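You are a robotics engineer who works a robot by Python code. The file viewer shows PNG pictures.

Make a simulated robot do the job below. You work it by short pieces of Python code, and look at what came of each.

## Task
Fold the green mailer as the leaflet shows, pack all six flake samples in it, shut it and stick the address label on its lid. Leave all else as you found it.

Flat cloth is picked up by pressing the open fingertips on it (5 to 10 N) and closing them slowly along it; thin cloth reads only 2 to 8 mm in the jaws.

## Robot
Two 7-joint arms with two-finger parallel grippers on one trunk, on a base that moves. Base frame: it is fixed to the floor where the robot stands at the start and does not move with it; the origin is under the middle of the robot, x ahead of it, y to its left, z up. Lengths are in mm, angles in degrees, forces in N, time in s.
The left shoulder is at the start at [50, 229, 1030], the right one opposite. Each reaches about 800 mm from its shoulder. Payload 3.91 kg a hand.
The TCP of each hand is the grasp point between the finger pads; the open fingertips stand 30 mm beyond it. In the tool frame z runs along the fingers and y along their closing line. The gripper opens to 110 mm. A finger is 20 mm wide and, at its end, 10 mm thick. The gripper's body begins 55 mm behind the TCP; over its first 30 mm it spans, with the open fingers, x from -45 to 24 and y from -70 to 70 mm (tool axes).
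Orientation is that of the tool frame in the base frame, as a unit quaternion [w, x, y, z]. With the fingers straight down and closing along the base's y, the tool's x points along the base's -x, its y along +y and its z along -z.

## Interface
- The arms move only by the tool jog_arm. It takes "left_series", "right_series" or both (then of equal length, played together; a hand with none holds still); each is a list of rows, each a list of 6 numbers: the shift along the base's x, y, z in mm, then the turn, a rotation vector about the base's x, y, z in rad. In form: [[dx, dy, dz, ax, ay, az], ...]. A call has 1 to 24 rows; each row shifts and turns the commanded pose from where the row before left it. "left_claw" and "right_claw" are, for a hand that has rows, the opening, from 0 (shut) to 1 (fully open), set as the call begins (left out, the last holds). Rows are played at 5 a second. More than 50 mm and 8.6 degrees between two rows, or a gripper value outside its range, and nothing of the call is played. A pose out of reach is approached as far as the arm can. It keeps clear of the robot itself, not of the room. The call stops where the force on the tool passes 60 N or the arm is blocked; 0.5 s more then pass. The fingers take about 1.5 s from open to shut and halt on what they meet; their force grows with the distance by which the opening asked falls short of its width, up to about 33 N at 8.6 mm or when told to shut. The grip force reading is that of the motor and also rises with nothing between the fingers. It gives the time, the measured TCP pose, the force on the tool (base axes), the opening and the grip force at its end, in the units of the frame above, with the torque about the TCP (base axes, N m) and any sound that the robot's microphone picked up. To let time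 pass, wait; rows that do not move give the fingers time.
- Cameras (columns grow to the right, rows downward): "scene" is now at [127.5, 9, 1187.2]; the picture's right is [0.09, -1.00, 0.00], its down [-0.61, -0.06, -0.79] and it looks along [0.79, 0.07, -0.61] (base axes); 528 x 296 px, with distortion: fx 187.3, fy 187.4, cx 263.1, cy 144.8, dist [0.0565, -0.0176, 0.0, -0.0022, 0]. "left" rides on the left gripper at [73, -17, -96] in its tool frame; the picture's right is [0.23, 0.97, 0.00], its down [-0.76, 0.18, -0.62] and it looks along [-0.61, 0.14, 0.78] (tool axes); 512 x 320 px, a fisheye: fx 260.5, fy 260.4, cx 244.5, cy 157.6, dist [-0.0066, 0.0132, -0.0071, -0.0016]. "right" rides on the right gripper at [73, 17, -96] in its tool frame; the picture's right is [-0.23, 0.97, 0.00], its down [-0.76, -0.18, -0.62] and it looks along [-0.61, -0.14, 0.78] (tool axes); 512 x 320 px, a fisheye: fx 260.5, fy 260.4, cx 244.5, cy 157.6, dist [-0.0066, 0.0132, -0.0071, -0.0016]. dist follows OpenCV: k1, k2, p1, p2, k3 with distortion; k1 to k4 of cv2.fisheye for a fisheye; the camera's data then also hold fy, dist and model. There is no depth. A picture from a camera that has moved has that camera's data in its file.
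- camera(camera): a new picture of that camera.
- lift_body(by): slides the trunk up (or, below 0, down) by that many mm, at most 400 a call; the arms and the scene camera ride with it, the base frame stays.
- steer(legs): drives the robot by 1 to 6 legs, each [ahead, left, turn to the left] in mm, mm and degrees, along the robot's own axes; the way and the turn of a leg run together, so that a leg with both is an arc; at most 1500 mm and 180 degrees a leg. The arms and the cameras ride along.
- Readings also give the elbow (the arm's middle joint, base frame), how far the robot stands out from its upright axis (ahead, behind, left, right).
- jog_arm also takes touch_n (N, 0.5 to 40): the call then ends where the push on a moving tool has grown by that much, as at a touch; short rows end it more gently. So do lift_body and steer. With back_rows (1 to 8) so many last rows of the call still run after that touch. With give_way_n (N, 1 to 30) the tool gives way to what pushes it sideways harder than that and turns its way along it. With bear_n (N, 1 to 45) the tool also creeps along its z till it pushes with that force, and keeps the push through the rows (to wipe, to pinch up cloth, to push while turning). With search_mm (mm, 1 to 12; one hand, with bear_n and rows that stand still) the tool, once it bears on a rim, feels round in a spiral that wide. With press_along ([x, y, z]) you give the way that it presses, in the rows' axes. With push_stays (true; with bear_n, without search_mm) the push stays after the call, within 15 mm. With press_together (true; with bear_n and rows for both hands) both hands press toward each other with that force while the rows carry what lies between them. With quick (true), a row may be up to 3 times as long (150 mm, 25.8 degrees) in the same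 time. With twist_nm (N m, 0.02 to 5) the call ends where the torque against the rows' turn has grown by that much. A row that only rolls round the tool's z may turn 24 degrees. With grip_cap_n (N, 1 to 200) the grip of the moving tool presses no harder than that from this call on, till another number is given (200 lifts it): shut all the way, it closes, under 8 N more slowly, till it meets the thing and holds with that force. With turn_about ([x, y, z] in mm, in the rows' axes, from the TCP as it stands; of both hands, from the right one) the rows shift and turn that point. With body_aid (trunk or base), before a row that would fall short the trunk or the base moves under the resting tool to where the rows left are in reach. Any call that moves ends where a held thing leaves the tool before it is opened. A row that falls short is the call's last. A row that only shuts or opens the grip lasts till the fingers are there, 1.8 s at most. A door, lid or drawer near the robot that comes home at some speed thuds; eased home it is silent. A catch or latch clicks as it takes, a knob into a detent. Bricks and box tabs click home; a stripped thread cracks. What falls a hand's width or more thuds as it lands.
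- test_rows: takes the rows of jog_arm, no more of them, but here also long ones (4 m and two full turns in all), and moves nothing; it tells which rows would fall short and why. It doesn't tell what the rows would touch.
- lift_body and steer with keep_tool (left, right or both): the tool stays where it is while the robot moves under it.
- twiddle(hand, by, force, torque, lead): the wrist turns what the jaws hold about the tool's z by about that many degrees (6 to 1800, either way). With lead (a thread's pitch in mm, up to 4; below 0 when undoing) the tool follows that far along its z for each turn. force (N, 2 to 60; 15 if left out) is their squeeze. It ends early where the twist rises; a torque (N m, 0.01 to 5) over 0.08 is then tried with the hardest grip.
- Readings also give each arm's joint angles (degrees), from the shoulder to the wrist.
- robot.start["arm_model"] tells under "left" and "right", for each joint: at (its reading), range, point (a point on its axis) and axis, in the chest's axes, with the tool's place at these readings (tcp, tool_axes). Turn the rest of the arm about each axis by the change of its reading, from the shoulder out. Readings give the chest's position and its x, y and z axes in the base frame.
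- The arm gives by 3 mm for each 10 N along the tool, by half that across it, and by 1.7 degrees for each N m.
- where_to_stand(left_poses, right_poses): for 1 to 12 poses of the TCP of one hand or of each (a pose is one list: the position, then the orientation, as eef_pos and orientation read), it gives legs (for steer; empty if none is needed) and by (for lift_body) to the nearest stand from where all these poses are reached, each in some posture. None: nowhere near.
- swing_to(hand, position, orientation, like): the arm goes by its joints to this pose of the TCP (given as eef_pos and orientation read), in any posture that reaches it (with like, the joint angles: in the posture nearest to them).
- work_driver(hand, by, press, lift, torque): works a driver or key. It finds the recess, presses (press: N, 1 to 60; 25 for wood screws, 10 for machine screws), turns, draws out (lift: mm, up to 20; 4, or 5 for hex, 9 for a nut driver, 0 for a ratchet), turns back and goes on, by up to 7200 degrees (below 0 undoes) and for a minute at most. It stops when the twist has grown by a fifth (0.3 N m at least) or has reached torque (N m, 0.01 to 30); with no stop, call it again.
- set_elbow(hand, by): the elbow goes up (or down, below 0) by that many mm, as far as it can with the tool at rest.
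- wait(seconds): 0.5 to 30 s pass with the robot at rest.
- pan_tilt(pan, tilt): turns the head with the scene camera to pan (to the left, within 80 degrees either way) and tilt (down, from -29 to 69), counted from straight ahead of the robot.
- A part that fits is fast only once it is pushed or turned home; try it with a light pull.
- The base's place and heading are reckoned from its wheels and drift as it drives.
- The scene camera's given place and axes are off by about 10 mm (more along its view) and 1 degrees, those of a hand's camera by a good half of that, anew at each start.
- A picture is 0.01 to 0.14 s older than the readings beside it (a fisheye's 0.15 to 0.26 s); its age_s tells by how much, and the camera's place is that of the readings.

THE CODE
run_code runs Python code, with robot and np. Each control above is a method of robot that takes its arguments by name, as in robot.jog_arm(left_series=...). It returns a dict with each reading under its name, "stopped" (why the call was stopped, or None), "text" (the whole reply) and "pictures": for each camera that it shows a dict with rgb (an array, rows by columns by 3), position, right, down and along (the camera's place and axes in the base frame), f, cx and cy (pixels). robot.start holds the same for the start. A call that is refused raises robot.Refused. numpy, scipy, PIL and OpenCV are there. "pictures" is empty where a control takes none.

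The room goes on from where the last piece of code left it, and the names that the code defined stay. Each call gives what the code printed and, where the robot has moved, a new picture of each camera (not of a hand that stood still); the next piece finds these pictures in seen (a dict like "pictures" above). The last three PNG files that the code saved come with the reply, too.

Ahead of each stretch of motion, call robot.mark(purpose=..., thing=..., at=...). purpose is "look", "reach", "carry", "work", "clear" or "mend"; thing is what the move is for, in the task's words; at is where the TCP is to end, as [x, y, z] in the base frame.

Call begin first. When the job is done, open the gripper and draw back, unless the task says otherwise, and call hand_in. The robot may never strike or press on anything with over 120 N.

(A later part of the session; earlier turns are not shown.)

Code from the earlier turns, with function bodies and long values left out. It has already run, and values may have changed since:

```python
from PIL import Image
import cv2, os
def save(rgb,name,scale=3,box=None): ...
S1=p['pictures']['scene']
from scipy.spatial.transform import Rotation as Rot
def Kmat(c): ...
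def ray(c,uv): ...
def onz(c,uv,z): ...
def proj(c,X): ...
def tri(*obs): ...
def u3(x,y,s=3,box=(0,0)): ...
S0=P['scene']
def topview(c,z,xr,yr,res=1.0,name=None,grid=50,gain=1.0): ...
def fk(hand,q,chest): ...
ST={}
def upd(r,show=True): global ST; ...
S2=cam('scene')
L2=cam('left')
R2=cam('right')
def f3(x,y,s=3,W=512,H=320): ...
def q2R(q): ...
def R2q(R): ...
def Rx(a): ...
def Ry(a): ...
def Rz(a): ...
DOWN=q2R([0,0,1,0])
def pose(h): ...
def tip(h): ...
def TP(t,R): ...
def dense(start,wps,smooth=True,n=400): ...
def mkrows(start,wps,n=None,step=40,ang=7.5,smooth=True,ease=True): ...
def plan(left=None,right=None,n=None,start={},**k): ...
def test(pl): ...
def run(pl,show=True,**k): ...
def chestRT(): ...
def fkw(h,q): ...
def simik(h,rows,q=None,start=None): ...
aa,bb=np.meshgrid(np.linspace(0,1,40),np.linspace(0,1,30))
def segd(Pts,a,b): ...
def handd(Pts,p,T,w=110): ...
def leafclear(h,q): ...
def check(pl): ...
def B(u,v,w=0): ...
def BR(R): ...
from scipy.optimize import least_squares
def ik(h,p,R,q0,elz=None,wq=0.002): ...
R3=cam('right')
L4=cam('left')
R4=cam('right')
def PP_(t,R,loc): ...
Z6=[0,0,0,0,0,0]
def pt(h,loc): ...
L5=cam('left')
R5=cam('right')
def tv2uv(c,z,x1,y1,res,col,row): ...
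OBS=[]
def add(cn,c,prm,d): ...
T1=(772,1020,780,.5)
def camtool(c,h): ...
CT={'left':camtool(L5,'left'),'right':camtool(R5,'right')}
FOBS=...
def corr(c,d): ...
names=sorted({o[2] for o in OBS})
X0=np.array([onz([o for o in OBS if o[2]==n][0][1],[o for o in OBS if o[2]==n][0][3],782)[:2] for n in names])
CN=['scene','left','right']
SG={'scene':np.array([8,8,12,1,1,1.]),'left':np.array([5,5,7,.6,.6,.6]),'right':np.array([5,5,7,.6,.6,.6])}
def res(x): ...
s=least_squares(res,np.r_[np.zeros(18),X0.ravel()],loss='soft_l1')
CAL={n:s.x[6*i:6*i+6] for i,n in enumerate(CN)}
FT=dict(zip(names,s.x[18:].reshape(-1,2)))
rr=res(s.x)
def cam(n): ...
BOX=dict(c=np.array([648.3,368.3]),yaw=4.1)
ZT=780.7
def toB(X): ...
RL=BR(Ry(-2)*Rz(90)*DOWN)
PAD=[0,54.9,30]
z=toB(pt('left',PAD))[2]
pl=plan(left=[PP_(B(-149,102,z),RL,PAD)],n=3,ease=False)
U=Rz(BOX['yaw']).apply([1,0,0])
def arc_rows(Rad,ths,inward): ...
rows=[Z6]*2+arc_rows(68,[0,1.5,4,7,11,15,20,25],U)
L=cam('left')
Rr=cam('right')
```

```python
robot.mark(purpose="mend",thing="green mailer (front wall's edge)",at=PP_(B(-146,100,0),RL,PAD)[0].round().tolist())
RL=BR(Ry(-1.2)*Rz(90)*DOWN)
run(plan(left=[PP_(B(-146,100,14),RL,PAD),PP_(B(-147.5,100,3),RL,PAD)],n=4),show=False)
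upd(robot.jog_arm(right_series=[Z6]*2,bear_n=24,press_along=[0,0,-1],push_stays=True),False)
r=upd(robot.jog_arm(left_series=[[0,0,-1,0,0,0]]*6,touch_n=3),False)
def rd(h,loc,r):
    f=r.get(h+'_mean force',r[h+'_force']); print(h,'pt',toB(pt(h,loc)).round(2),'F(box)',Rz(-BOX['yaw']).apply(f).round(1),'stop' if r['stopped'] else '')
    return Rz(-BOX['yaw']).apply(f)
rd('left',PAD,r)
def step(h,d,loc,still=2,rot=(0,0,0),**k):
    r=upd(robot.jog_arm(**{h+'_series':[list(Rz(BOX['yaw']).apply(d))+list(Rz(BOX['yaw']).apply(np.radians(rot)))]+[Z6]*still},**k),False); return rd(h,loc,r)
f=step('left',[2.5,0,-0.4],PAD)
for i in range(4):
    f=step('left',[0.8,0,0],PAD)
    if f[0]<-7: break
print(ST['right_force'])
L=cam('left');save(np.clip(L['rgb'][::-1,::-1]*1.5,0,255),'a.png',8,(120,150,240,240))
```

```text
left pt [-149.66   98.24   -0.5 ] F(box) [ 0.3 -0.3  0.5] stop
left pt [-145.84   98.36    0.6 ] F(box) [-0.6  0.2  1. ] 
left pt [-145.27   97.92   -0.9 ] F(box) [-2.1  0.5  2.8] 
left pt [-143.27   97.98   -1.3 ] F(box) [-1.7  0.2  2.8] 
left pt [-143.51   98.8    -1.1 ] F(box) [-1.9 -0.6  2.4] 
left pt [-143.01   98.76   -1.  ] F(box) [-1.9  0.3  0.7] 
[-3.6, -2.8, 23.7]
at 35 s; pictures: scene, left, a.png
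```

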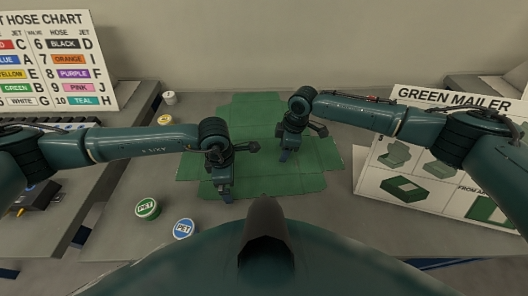

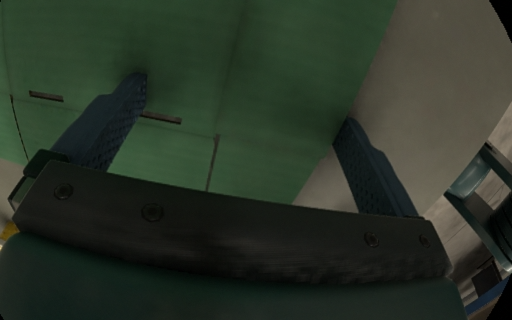

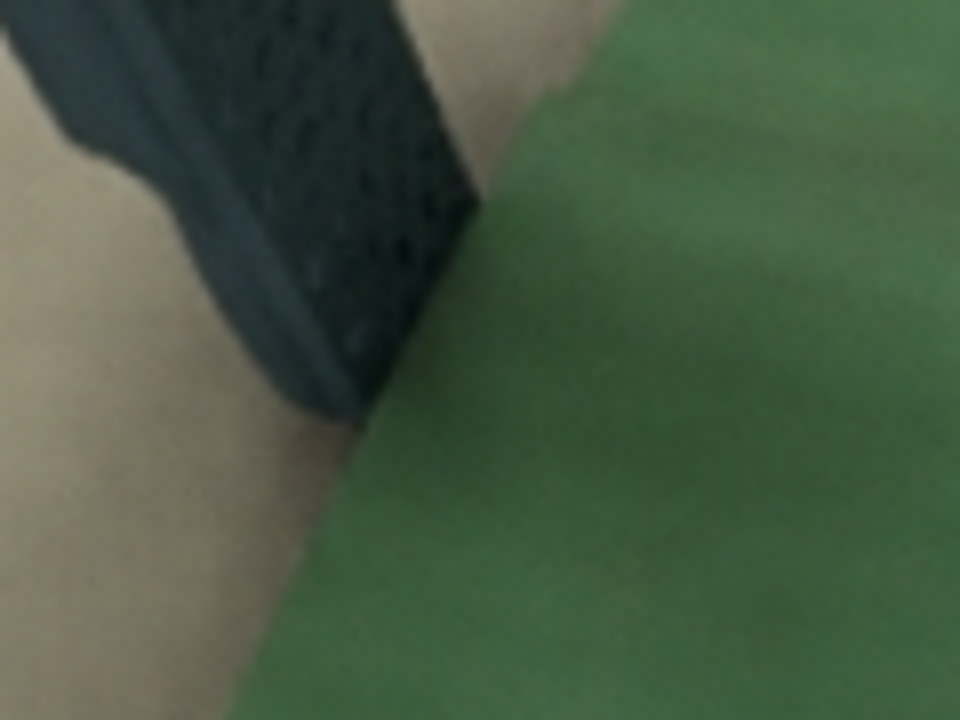

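```python
Rb=cam('right')
for i in range(3):
    f=step('left',[0.8,0,-0.2],PAD); print(ST['right_force'],ST['right_torque'],ST['left_torque'])
    if f[0]<-6: break
L=cam('left');save(np.clip(L['rgb'][::-1,::-1]*1.5,0,255),'a.png',8,(120,150,240,240))
Rr=cam('right')
g=lambda c:cv2.cvtColor(np.ascontiguousarray(c['rgb']),cv2.COLOR_RGB2GRAY).astype('float32')
def shift(c1,c2,x,y,s=24):
    return np.round(cv2.phaseCorrelate(g(c1)[y-s:y+s,x-s:x+s],g(c2)[y-s:y+s,x-s:x+s],cv2.createHanningWindow((2*s,2*s),cv2.CV_32F))[0],1)
print(shift(R5,Rb,150,91),shift(R5,Rr,150,91),shift(R5,Rr,296,36),shift(R5,Rr,440,146))
```

```text
left pt [-142.96   98.9    -1.17] F(box) [-2.8 -1.   2. ] 
[-2.8, -2.7, 23.4] [-0.22, 0.25, -0.08] [0.01, -0.05, 0.01]
left pt [-141.9   100.61   -0.61] F(box) [-5.   0.9  3. ] 
[-2.5, -3.0, 23.4] [-0.22, 0.23, -0.07] [0.04, -0.03, 0.01]
left pt [-141.54  100.74   -0.68] F(box) [-5.  -0.2  3. ] 
[-1.3, -2.9, 23.6] [-0.22, 0.24, -0.09] [0.01, -0.04, 0.02]
[-0.7 -0.2] [-0.5 -0.1] [ 0.1 -0. ] [0.1 2. ]
at 37 s; pictures: scene, a.png
```

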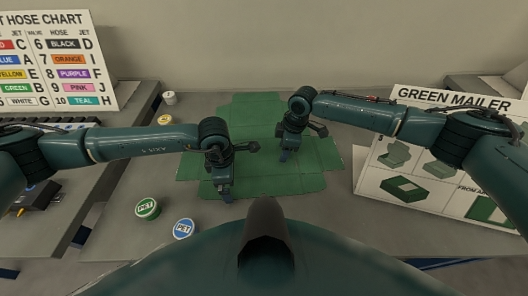

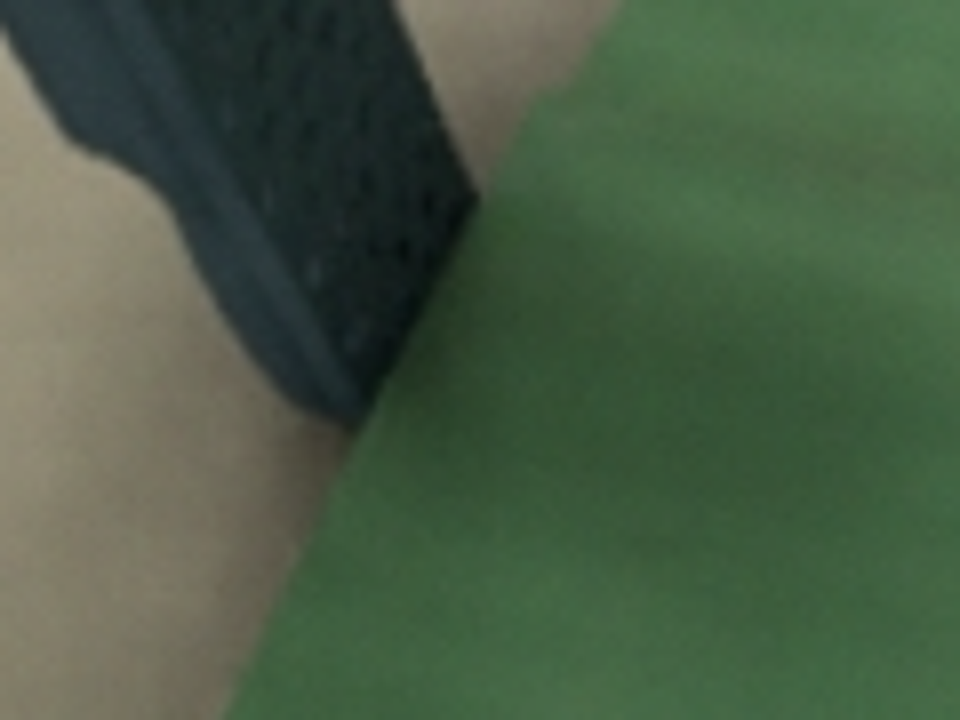

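```python
ims=[]
for d in ([0.8,0,1.5],[0.8,0,2.0],[0.8,0,2.5]):
    f=step('left',d,PAD); print(ST['right_force'],ST['left_torque'])
    L=cam('left'); ims.append(np.clip(L['rgb'][::-1,::-1]*1.6,0,255)[140:260,130:330])
    if f[0]>-1: break
save(np.vstack(ims),'a.png',4)
Rr=cam('right')
print(shift(R5,Rr,150,91),shift(R5,Rr,296,36),shift(R5,Rr,440,146))
```

```text
left pt [-1.4165e+02  9.9340e+01 -9.0000e-02] F(box) [-4.  -0.4  0.8] 
[-1.9, -3.0, 22.6] [0.01, 0.05, -0.05]
left pt [-140.98  100.6     0.51] F(box) [-4.9  0.6 -1.1] 
[-1.0, -1.5, 23.6] [0.02, 0.03, -0.1]
left pt [-139.75  100.04    2.83] F(box) [-5.9  2.5 -1.1] 
[0.7, -1.3, 22.2] [0.11, 0.14, -0.12]
[ 0.5 -0.5] [0.3 0.2] [0.7 4.5]
at 39 s; pictures: scene, a.png
```

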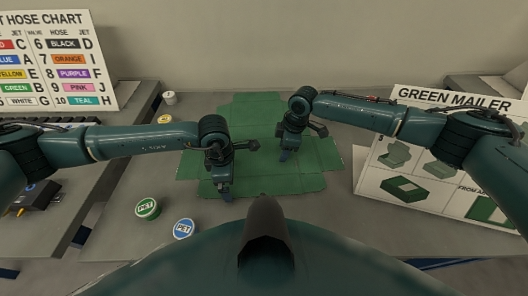

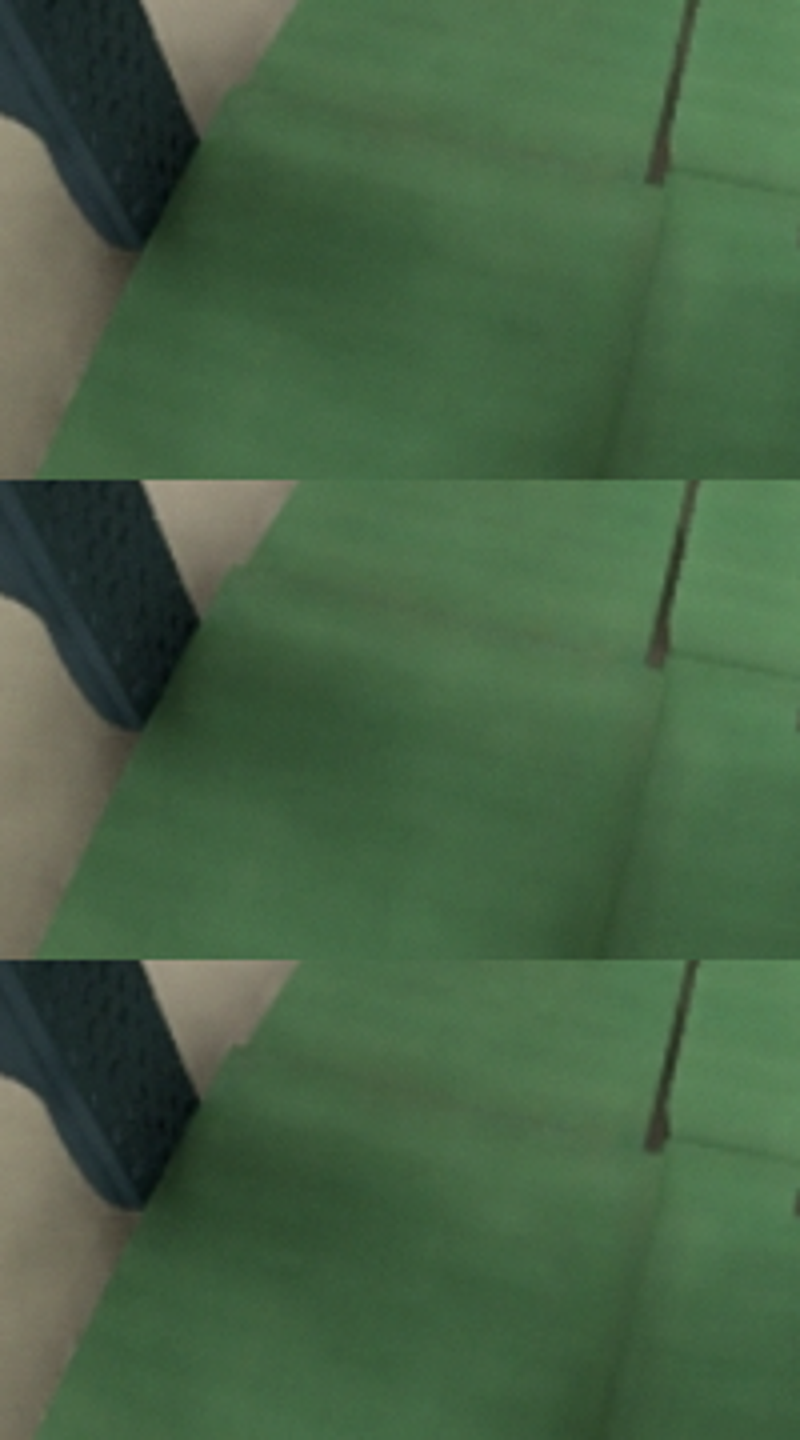

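```python
def brows(ds): return [list(Rz(BOX['yaw']).apply(d))+[0,0,0] for d in ds]
r=upd(robot.jog_arm(left_series=brows([[0.7,0,4.3],[1.1,0,5]])+[Z6]*2),False);f=rd('left',PAD,r)
if f[0]<-2:
    r=upd(robot.jog_arm(left_series=brows([[1.8,0,6],[2.8,0,7]])+[Z6]*2),False);f=rd('left',PAD,r)
L=cam('left');Rr=cam('right')
save(np.clip(L['rgb'][::-1,::-1]*1.4,0,255),'a.png',2);save(np.clip(Rr['rgb'][::-1,::-1]*1.5,0,255),'b.png',2)
```

```text
left pt [-138.86  101.4    10.67] F(box) [-5.8  1.5 -1.9] 
left pt [-130.51  100.6    25.52] F(box) [ 0.2 -0.   0.4]
at 41 s; pictures: scene, left, a.png, b.png
```

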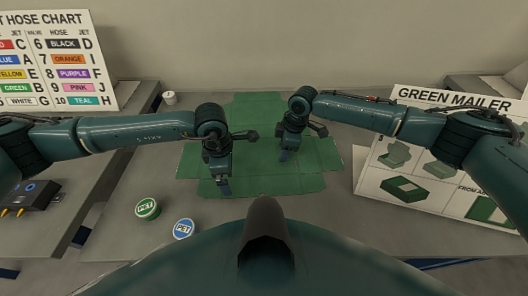

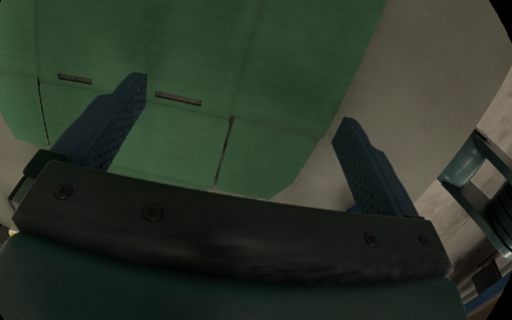

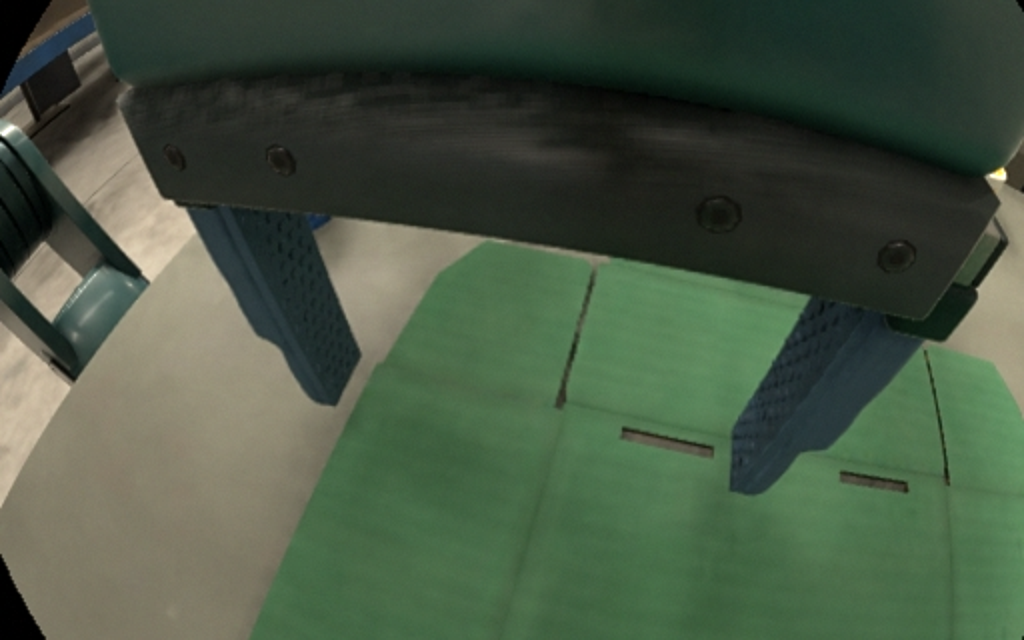

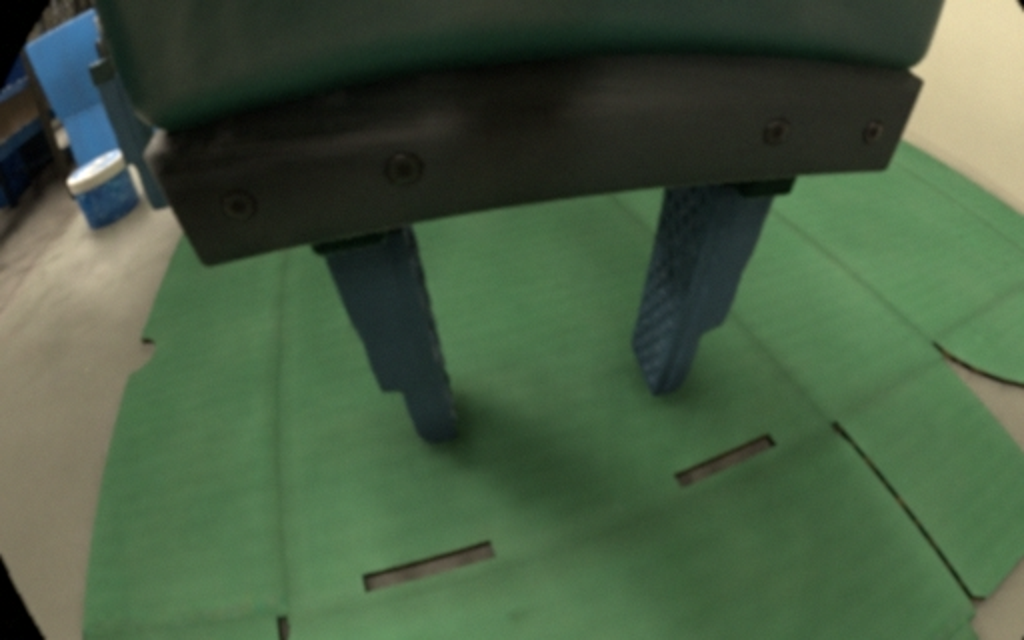

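```python
def boxview(c,w,ur,vr,res,name=None,gain=1.5,grid=20):
    us=np.arange(ur[1],ur[0],-res); vs=np.arange(vr[1],vr[0],-res)
    Uu,Vv=np.meshgrid(us,vs,indexing='ij')
    X=np.r_[BOX['c'],ZT]+Rz(BOX['yaw']).apply(np.stack([Uu.ravel(),Vv.ravel(),np.full(Uu.size,w)],1))
    uv=proj(c,X).astype('float32')
    im=cv2.remap(np.ascontiguousarray(c['rgb']).astype('uint8'),uv[:,0].reshape(Uu.shape),uv[:,1].reshape(Uu.shape),cv2.INTER_CUBIC)
    im=np.clip(im*float(gain),0,255).astype('uint8')
    for x in np.arange(np.ceil(ur[0]/grid)*grid,ur[1],grid):
        i=int(round((ur[1]-x)/res)); cv2.putText(im,str(int(x)),(2,i+4),0,0.4,(255,255,0),1)
        for y in np.arange(np.ceil(vr[0]/grid)*grid,vr[1],grid):
            cv2.circle(im,(int(round((vr[1]-y)/res)),i),1,(255,255,0),-1)
    for y in np.arange(np.ceil(vr[0]/grid)*grid,vr[1],grid):
        cv2.putText(im,str(int(y)),(int((vr[1]-y)/res)-12,14),0,0.4,(255,255,0),1)
    if name: Image.fromarray(im).save(name)
    return im
boxview(corr(L2,CAL['left']),1.5,(-80,360),(-40,280),0.3,'a.png')
boxview(corr(L4,CAL['left']),1.5,(-160,60),(-140,280),0.3,'b.png');
```

```text
at 41 s; pictures: a.png, b.png
```

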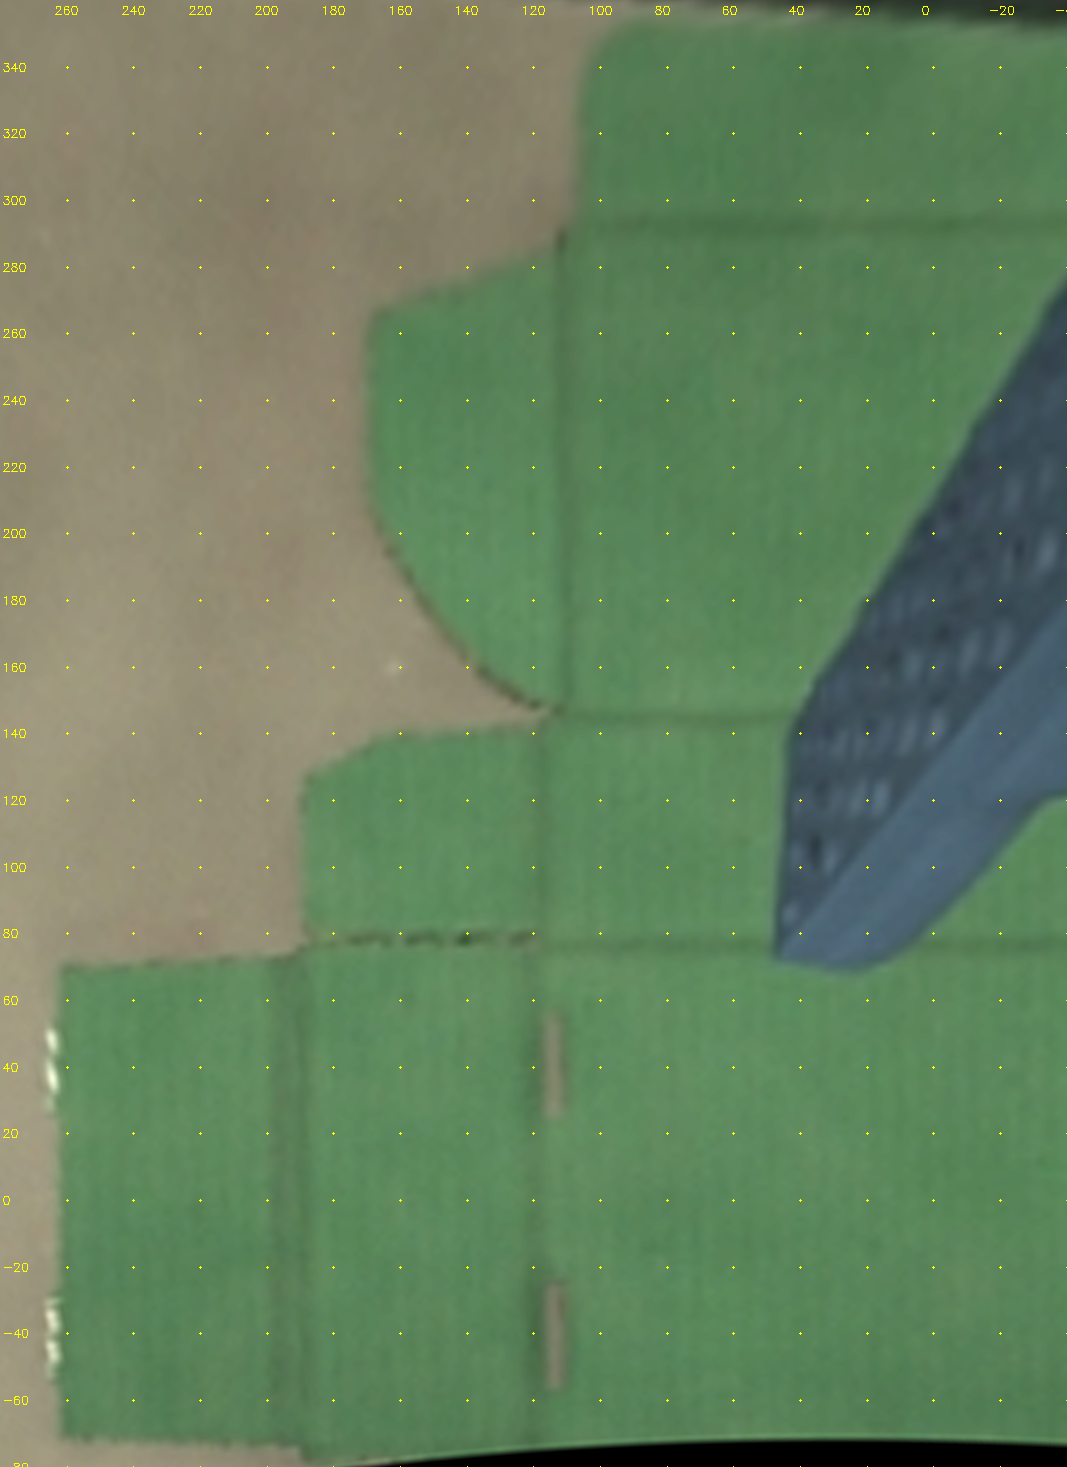

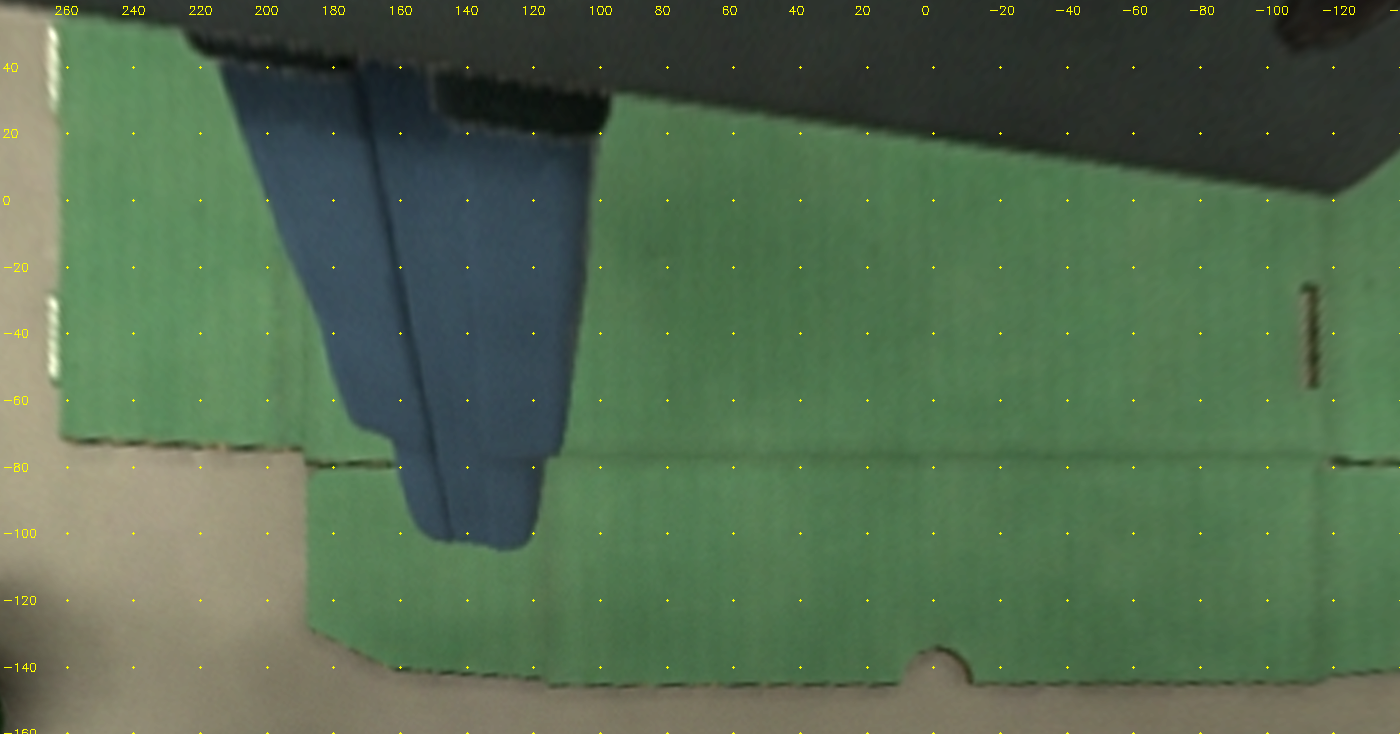

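```python
HU,HV=76.5,119.5
def Hh(p,ax,deg):
    T=np.eye(4);R=Rot.from_rotvec(np.radians(deg)*np.array(ax,float)).as_matrix();p=np.array(p,float);T[:3,:3]=R;T[:3,3]=p-R@p;return T
PAN={'base':(None,None,None,[(-HU,-HV),(-HU,HV),(HU,HV),(HU,-HV)]),
 'front':('base',(-HU,0,0),(0,1,0),[(-HU,-116),(-144.8,-116),(-144.8,-11),(-137,-8),(-134,0),(-137,8),(-144.8,11),(-144.8,116),(-HU,116)]),
 'back':('base',(HU,0,0),(0,-1,0),[(HU,-116),(145.8,-116),(145.8,116),(HU,116)]),
 'lid':('back',(145.8,0,0),(0,-1,0),[(145.8,-110.5),(292.5,-110.5),(292.5,110.5),(145.8,110.5)]),
 'tuck':('lid',(292.5,0,0),(0,-1,0),[(292.5,-107),(340,-105),(349,-101),(352,-93),(352,93),(349,101),(340,105),(292.5,107)])}
for nm,s in (('L',1),('R',-1)):
    m=lambda L:[(a,s*b) for a,b in L]
    PAN['ef'+nm]=('front',(0,s*116,0),(s,0,0),m([(-79,116),(-79.5,188),(-128,188),(-140.5,162),(-143,116)]))
    PAN['eb'+nm]=('back',(0,s*116,0),(s,0,0),m([(79,116),(79,188),(127,188),(139.5,162),(142.5,116)]))
    PAN['out'+nm]=('base',(0,s*HV,0),(s,0,0),m([(-77,HV),(-77.5,189.3),(77.5,189.3),(77,HV)]))
    PAN['str'+nm]=('out'+nm,(0,s*189.3,0),(s,0,0),m([(-74,189.3),(-74,196),(74,196),(74,189.3)]))
    PAN['in'+nm]=('str'+nm,(0,s*196,0),(s,0,0),m([(-73.7,196),(-70.7,262),(-54,262),(-53,265.3),(-29,265.3),(-28,262),(28,262),(29,265.3),(53,265.3),(54,262),(70.7,262),(73.7,196)]))
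    PAN['dust'+nm]=('lid',(0,s*110.5,0),(s,0,0),m([(146.5,110.5),(152,126),(163,139),(180,154),(198,165),(215,170),(240,170),(265,168),(286,110.5)]))
    PAN['slotF'+nm]=('base',(0,0,0),(1,0,0),m([(-56,111.7),(-56,116),(-24.5,116),(-24.5,111.7)]))
    PAN['slotB'+nm]=('base',(0,0,0),(1,0,0),m([(56,111.7),(56,116),(24.5,116),(24.5,111.7)]))
ANG={}
def PT(n,A):
    par,p,ax,_=PAN[n]
    return np.eye(4) if par is None else PT(par,A)@Hh(p,ax,A.get(n,0))
def MP(n,uv,A=None,box=None):
    A=ANG if A is None else A; box=box or BOX
    uv=np.array(uv,float).reshape(-1,2);X=(PT(n,A)@np.c_[uv,np.zeros(len(uv)),np.ones(len(uv))].T).T[:,:3]+[0,0,1.0]
    return np.squeeze(np.r_[box['c'],ZT]+Rz(box['yaw']).apply(X))
def outline(n,A=None,box=None,ds=4):
    P_=np.array(PAN[n][3]+PAN[n][3][:1],float);o=[]
    for a,b in zip(P_[:-1],P_[1:]):
        k=max(int(np.linalg.norm(b-a)/ds),1);o+=[a+(b-a)*i/k for i in range(k)]
    return MP(n,o+[P_[0]],A,box)
def overlay(c,name=None,scale=3,A=None,box=None,crop=None,gain=1.4,flip=None,only=None):
    im=cv2.resize(np.clip(c['rgb']*float(gain),0,255).astype('uint8'),None,fx=scale,fy=scale,interpolation=cv2.INTER_CUBIC)
    for n in (PAN if only is None else only):
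        uv=proj(c,outline(n,A,box))
        for p in uv:
            if 0<=p[0]<c['rgb'].shape[1] and 0<=p[1]<c['rgb'].shape[0]: cv2.circle(im,(int((p[0]+.5)*scale),int((p[1]+.5)*scale)),1,(255,60,60),-1)
    if flip is None: flip=c['model']=='fisheye'
    if flip: im=np.ascontiguousarray(im[::-1,::-1])
    if crop: im=im[int(crop[1]*scale):int(crop[3]*scale),int(crop[0]*scale):int(crop[2]*scale)]
    if name: Image.fromarray(im).save(name)
    return im
def fit(obs,keys=(),pose_=True,apply=True,edges=()):
    # obs: (cam, panel, (u,v) on the flat blank, pixel); edges: (cam,panel,pixel) lying on the panel's outline
    def un(x):
        b=dict(c=x[:2],yaw=x[2]) if pose_ else BOX; A=dict(ANG);A.update(dict(zip(keys,x[3:])));return b,A
    x0=np.r_[BOX['c'],BOX['yaw'],[ANG.get(k,0) for k in keys]]
    def f(x):
        b,A=un(x);o=[proj(c,MP(n,uv,A,b))[0]-np.array(px) for c,n,uv,px in obs]
        for c,n,px in edges:
            q=proj(c,outline(n,A,b));a_,d_=q[:-1],np.diff(q,axis=0);t=np.clip(((px-a_)*d_).sum(1)/((d_*d_).sum(1)+1e-9),0,1)
            o.append([np.linalg.norm(a_+t[:,None]*d_-px,axis=1).min()])
        return np.r_[np.concatenate(o),1e-3*(x-x0)]
    s=least_squares(f,x0);b,A=un(s.x);print('box',np.round(b['c'],1),round(b['yaw'],1),{k:round(A[k],1) for k in keys},'res',s.fun[:-len(x0)].round(1))
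    if apply: BOX.update(b);ANG.update(A)
f2=lambda x,y:f3(x,y,2)
fit([(L,'base',(-40.2,113.9),f2(668,442)),(L,'base',(40.2,113.9),f2(874,481)),(L,'front',(-144.8,116),f2(378,364)),(Rr,'base',(-40.2,-113.9),f2(429,566)),(Rr,'base',(40.2,-113.9),f2(726,460))])
S=cam('scene');overlay(S,'a.png',6,crop=(150,70,380,220));overlay(L,'b.png',2);
```

```text
box [653.8 370. ] 2.1 {} res [ 0.4 -1.9 -0.6 -2.7  1.  -1.   2.   2.5 -0.7  2. ]
at 41 s; pictures: a.png, b.png
```

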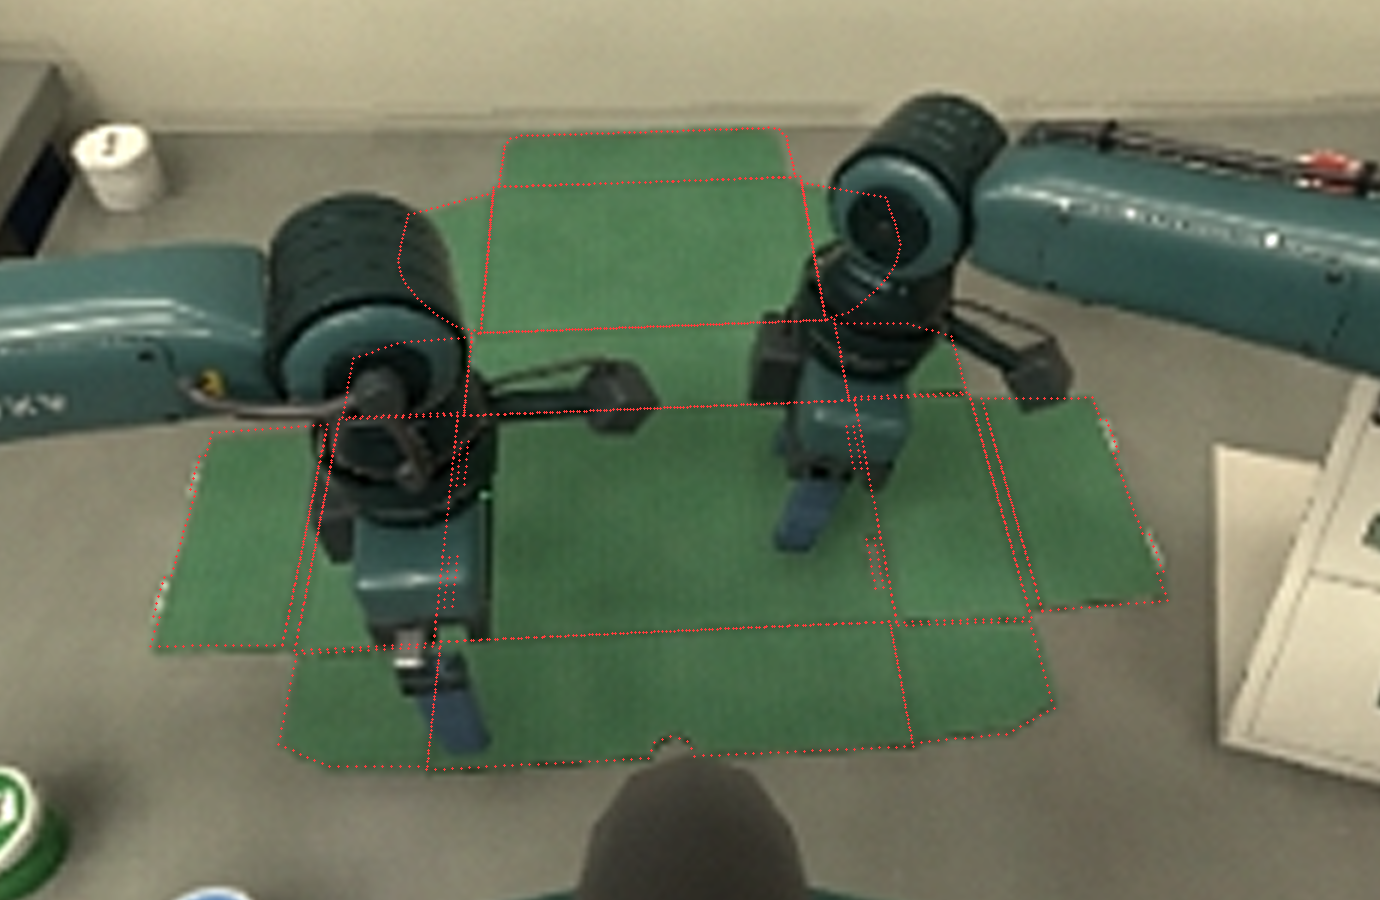

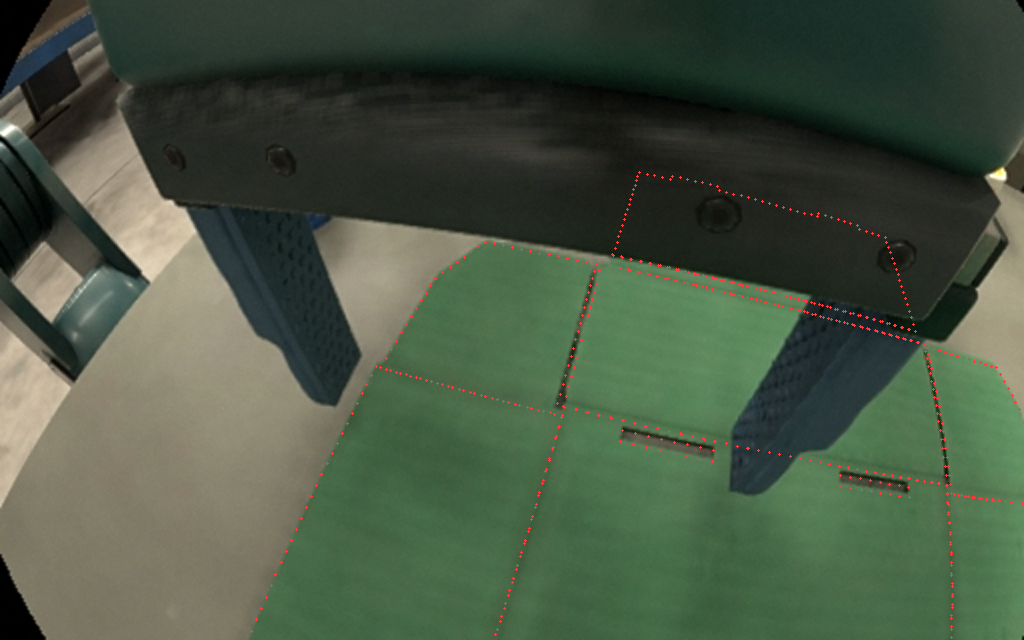

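```python
RL=BR(Ry(-2.5)*Rz(90)*DOWN);U=Rz(BOX['yaw']).apply([1,0,0])
pl=plan(left=[PP_(B(-148,45,16),RL,PAD),PP_(B(-149.5,28,4),RL,PAD)],n=5);test(pl)
robot.mark(purpose="mend",thing="green mailer (front wall's edge)",at=PP_(B(-146,28,0),RL,PAD)[0].round().tolist())
run(pl,show=False)
upd(robot.jog_arm(right_series=[Z6]*2,bear_n=32,press_along=[0,0,-1],push_stays=True),False)
r=upd(robot.jog_arm(left_series=[[0,0,-1.5,0,0,0]]*6,touch_n=3),False);rd('left',PAD,r)
u0=toB(pt('left',PAD))[0]
f=step('left',[-145.5-u0,0,-2.5],PAD);print(ST['left_torque'],ST['right_force'])
f=step('left',[4,0,0],PAD);print(ST['left_torque'],ST['right_force'])
L=cam('left');save(np.clip(L['rgb'][::-1,::-1]*1.5,0,255),'a.png',8,(120,150,240,240))
```

```text
5 rows: every row is in reach
left pt [-149.7    26.15    0.78] F(box) [ 0.4  0.1 -0.5] stop
left pt [-1.4886e+02  2.6460e+01  1.4000e-01] F(box) [-4.7  1.1  5.5] 
[0.03, 0.52, -0.06] [0.7, -2.3, 32.0]
left pt [-145.3    25.12   -1.01] F(box) [-7.4 -0.9  5.4] 
[0.0, 0.45, 0.06] [0.7, -2.8, 31.4]
at 46 s; pictures: scene, left, a.png
```

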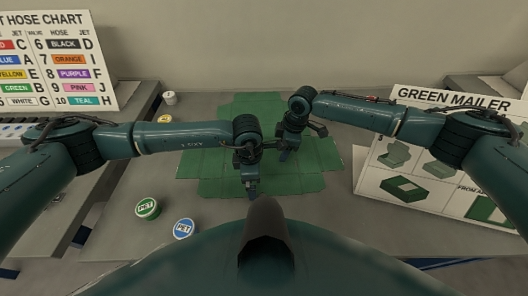

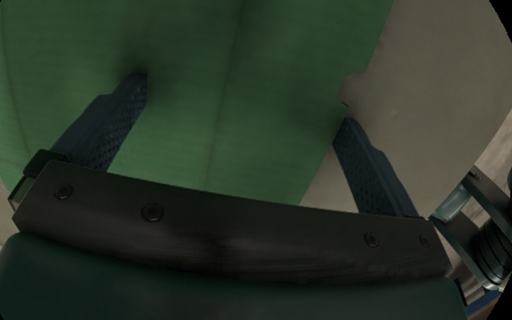

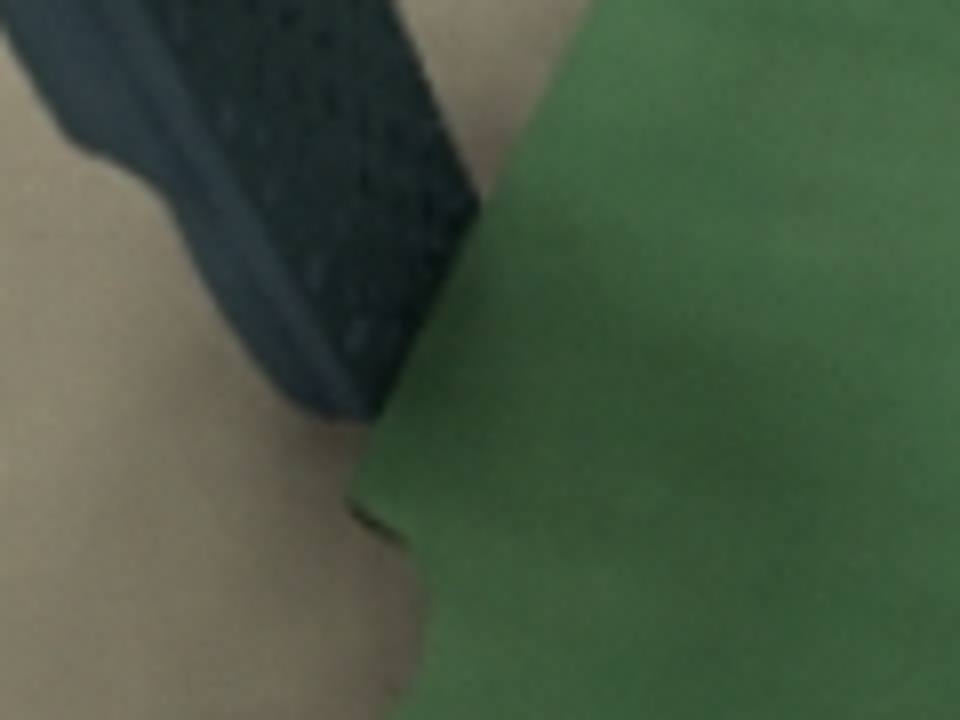

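```python
robot.mark(purpose="work",thing="green mailer (fold the front wall up)",at=PP_(B(-115,26,50),RL,PAD)[0].round().tolist())
f=step('left',[4,0,0],PAD);print(ST['left_torque'],ST['right_force'])
rows=brows([[0,0,2.5]])+arc_rows(61.5,[0,3,8,14,21,29,38,47,55],U)
r=upd(robot.jog_arm(left_series=rows+[Z6]*2),False);rd('left',PAD,r)
L=cam('left');Rr=cam('right')
save(np.clip(L['rgb'][::-1,::-1]*1.4,0,255),'a.png',2);save(np.clip(Rr['rgb'][::-1,::-1]*1.5,0,255),'b.png',2)
```

```text
left pt [-144.67   25.98   -0.71] F(box) [-14.5   1.9   6.6] 
[0.0, 0.33, 0.0] [1.9, -2.6, 30.1]
left pt [-111.72   25.3    49.73] F(box) [ 0.2  0.2 -0.1]
at 49 s; pictures: scene, left, a.png, b.png
```

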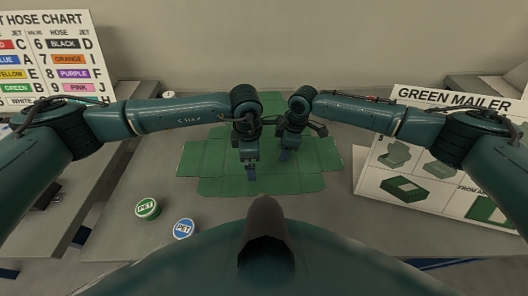

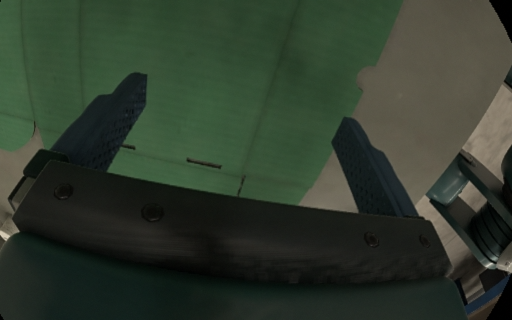

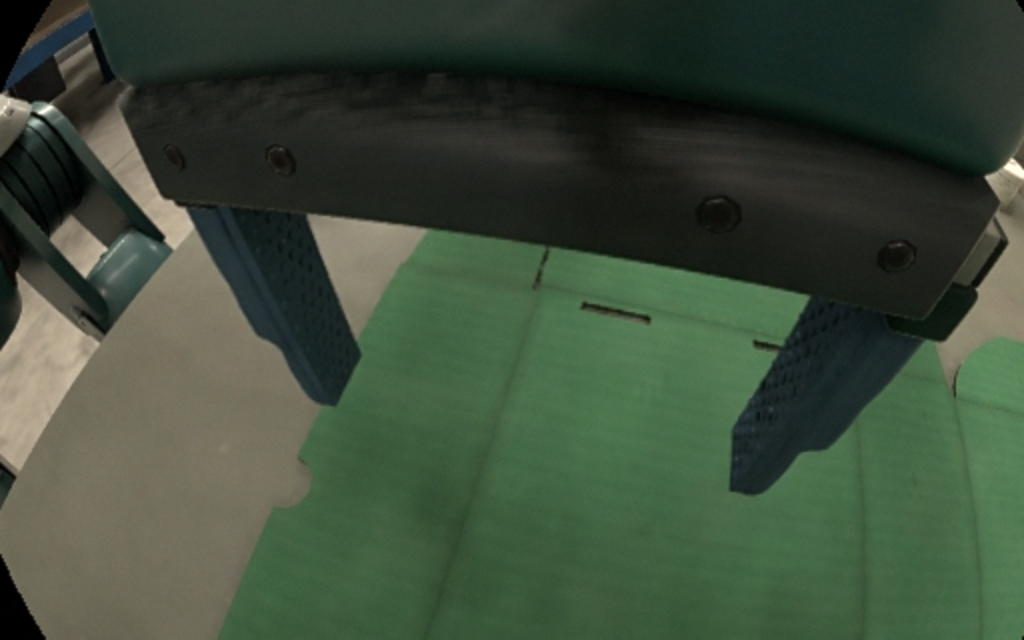

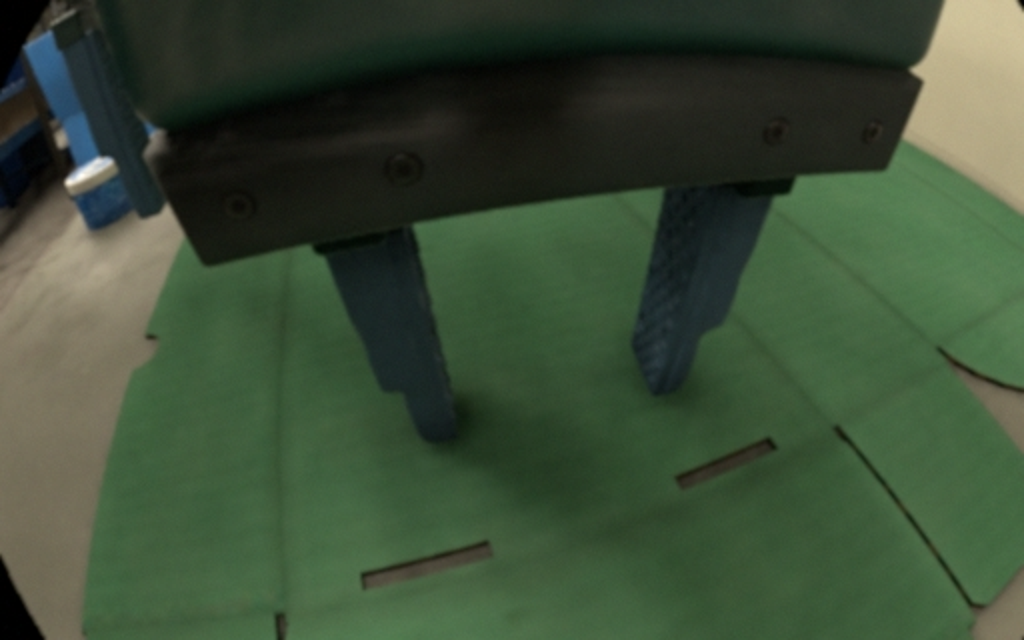

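```python
fit([(L,'base',(-40.2,113.9),f2(616,312)),(L,'front',(-144.8,116),f2(400,266)),(L,'front',(-134,0),f2(311,487)),(Rr,'base',(-40.2,-113.9),f2(426,565)),(Rr,'base',(40.2,-113.9),f2(727,462))],keys=['front'])
RL=BR(Ry(-2.5)*Rz(90)*DOWN);U=Rz(BOX['yaw']).apply([1,0,0])
RH2=BR(Rx(22)*Rz(90)*DOWN)
t0=toB(tip('right'));print(t0)
pl=plan(left=[PP_(B(-142,28,25),RL,PAD),PP_(B(-149.5,28,5),RL,PAD)],right=[TP(B(t0[0]+8,t0[1],18),pose('right')[1]),TP(B(100,-42,20),RH2),TP(B(111,-40,11),RH2)],n=7)
check(pl)
```

```text
box [655.4 368. ] 0.7 {'front': np.float64(0.9)} res [-0.3 -3.1 -0.8  0.3  1.9 -2.   2.2  2.5 -1.5  0.8]
[  6.08321992 -72.12124105   2.4928765 ]
left q_end [  67.   23.  -92.  102. -115.   84.   -8.] maxerr 0.001 elbow [ 488.  686. 1045.] leaflet clear (arm,hand) [280 217]
right q_end [ 69.   6. -77.  38.  89. -70. -65.] maxerr 0.0 elbow [ 505.  113. 1054.] leaflet clear (arm,hand) [ 29 106]
7 rows: every row is in reach
at 49 s; pictures: scene
```

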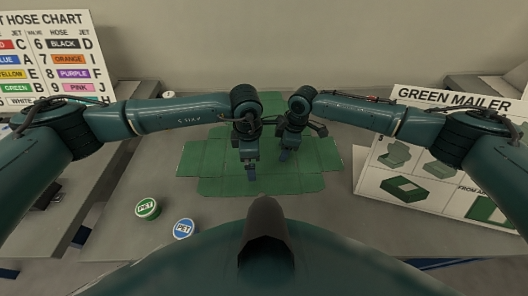

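```python
cS2,cL2,cR2,cR3,cL4,cR4=corr(S2,CAL['scene']),corr(L2,CAL['left']),corr(R2,CAL['right']),corr(R3,CAL['right']),corr(L4,CAL['left']),corr(R4,CAL['right'])
print('yellow',tri((cS2,u3(494,357)),(cL2,f3(678,522))))
print('white',tri((cS2,u3(506,283)),(cL2,f3(702,368))))
print('brown',tri((cS2,u3(1004,327)),(cL2,f3(1473,614)),(cR3,(100.5,79))))
print('red',tri((cS2,u3(1115,297)),(cR2,f3(676,420))))
print('green',tri((cS2,u3(437,623)),(cL4,f3(228,708))))
print('blue',tri((cS2,u3(551,686)),(cR4,f3(281,425))))
print('leaf TL',tri((cS2,u3(1187,254)),(corr(S0,CAL['scene']),u3(793,217))),'BL',onz(cS2,u3(1061,581),781),'rear',onz(cS2,u3(1058,435),781))
print('leaf TR',tri((cR2,f3(1311,540)),(corr(S0,CAL['scene']),u3(1383,268))),'BR',onz(corr(S0,CAL['scene']),u3(1252,683),781))
print('left table edge',onz(cS2,u3(230,787),780.7),onz(cS2,u3(470,335),780.7),'nbr',tri((cS2,u3(155,774)),(corr(S1,CAL['scene']),u3(322,424))),tri((cS2,u3(478,242)),(cL2,f3(690,300))))
print('back edge',onz(cS2,u3(600,276),780.7),onz(cS2,u3(1000,269),780.7))
```

```text
yellow (array([800.7, 719.1, 812.4]), [0.0, 0.0])
white (array([958.5, 754.2, 805.4]), [0.6, 0.6])
brown (array([841.7,  86.7, 816.5]), [1.1, 1.8, 1.5])
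red (array([902.1, -75.5, 812.8]), [0.3, 0.3])
green (array([469.5, 656.7, 820.5]), [0.8, 0.8])
blue (array([417.4, 549.4, 818.2]), [0.5, 0.5])
leaf TL (array([ 660.6,   58.2, 1039.5]), [0.2, 0.2]) BL [516.20375972 101.01600169 781.        ] rear [694.00800791  49.42017278 781.        ]
leaf TR (array([ 534.8, -338.4, 1046.2]), [0.7, 0.7]) BR [ 398.48038895 -306.69699156  781.        ]
left table edge [361.2312935  786.68851433 780.7       ] [877.47979755 787.78990652 780.7       ] nbr (array([364.5, 804.3, 826.7]), [1.2, 1.2]) (array([955.8, 759. , 874.2]), [4.3, 4.3])
back edge [1008.55836004  641.42808953  780.7       ] [1014.47666702   39.9194253   780.7       ]
at 49 s; pictures: none, as the robot has not moved
```

```python
LA,LB,LC,LD=np.array([398,-307,781.]),np.array([516,101,781.]),np.array([661,58,1042.]),np.array([543,-350,1042.])
LEAF=((LA*(1-aa[...,None])+LB*aa[...,None])*(1-bb[...,None])+(LD*(1-aa[...,None])+LC*aa[...,None])*bb[...,None]).reshape(-1,3)
d=np.array([612,415])-BOX['c']
robot.mark(purpose="carry",thing="green mailer (draw the blank nearer, clear of the leaflet)",at=(pose('right')[0]+np.r_[d,0]).round().tolist())
# the left hand stands over the blank: it goes along, so that the hands keep their distance
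rowsR=[list(np.r_[d*k,0,0,0,0]) for k in (.1,.2,.25,.25,.15,.05)]
rowsL=[list(np.r_[d*k,0,0,0,0]) for k in (.25,.4,.35)]
upd(robot.jog_arm(left_series=rowsL),False)
r=upd(robot.jog_arm(right_series=[Z6]+rowsR,bear_n=12,press_along=[0,0,-1]))
BOX['c']=BOX['c']+d
S=cam('scene');L=cam('left');Rr=cam('right')
overlay(S,'a.png',6,crop=(130,80,360,230));overlay(L,'b.png',2);overlay(Rr,'c.png',2);
```

```text
t 52.0 stopped None
  left [553.8, 443.0, 863.7] [-0.015, 0.72, -0.694, 0.014] F [-0.2, -0.9, 0.8] w 110.0 g 0.0 q [70.5, 32.6, -88.4, 112.2, -110.8, 87.7, -7.6] el [475.8, 735.1, 1069.4]
  right [618.0, 335.0, 812.5] [0.064, -0.682, 0.727, 0.058] F [2.6, -4.7, 12.6] w 54.5 g 0.1 q [66.3, 21.1, -87.2, 88.7, 71.1, -74.5, -18.9] el [486.3, 34.7, 1042.0]
  base [168.8, 360.7, -0.7] chest [167.7, 356.6, 1159.1]
  >> right joints allow a turn about the tool's z of: [230.0, -150.0]
at 52 s; pictures: scene, right, left, a.png, b.png, c.png
```

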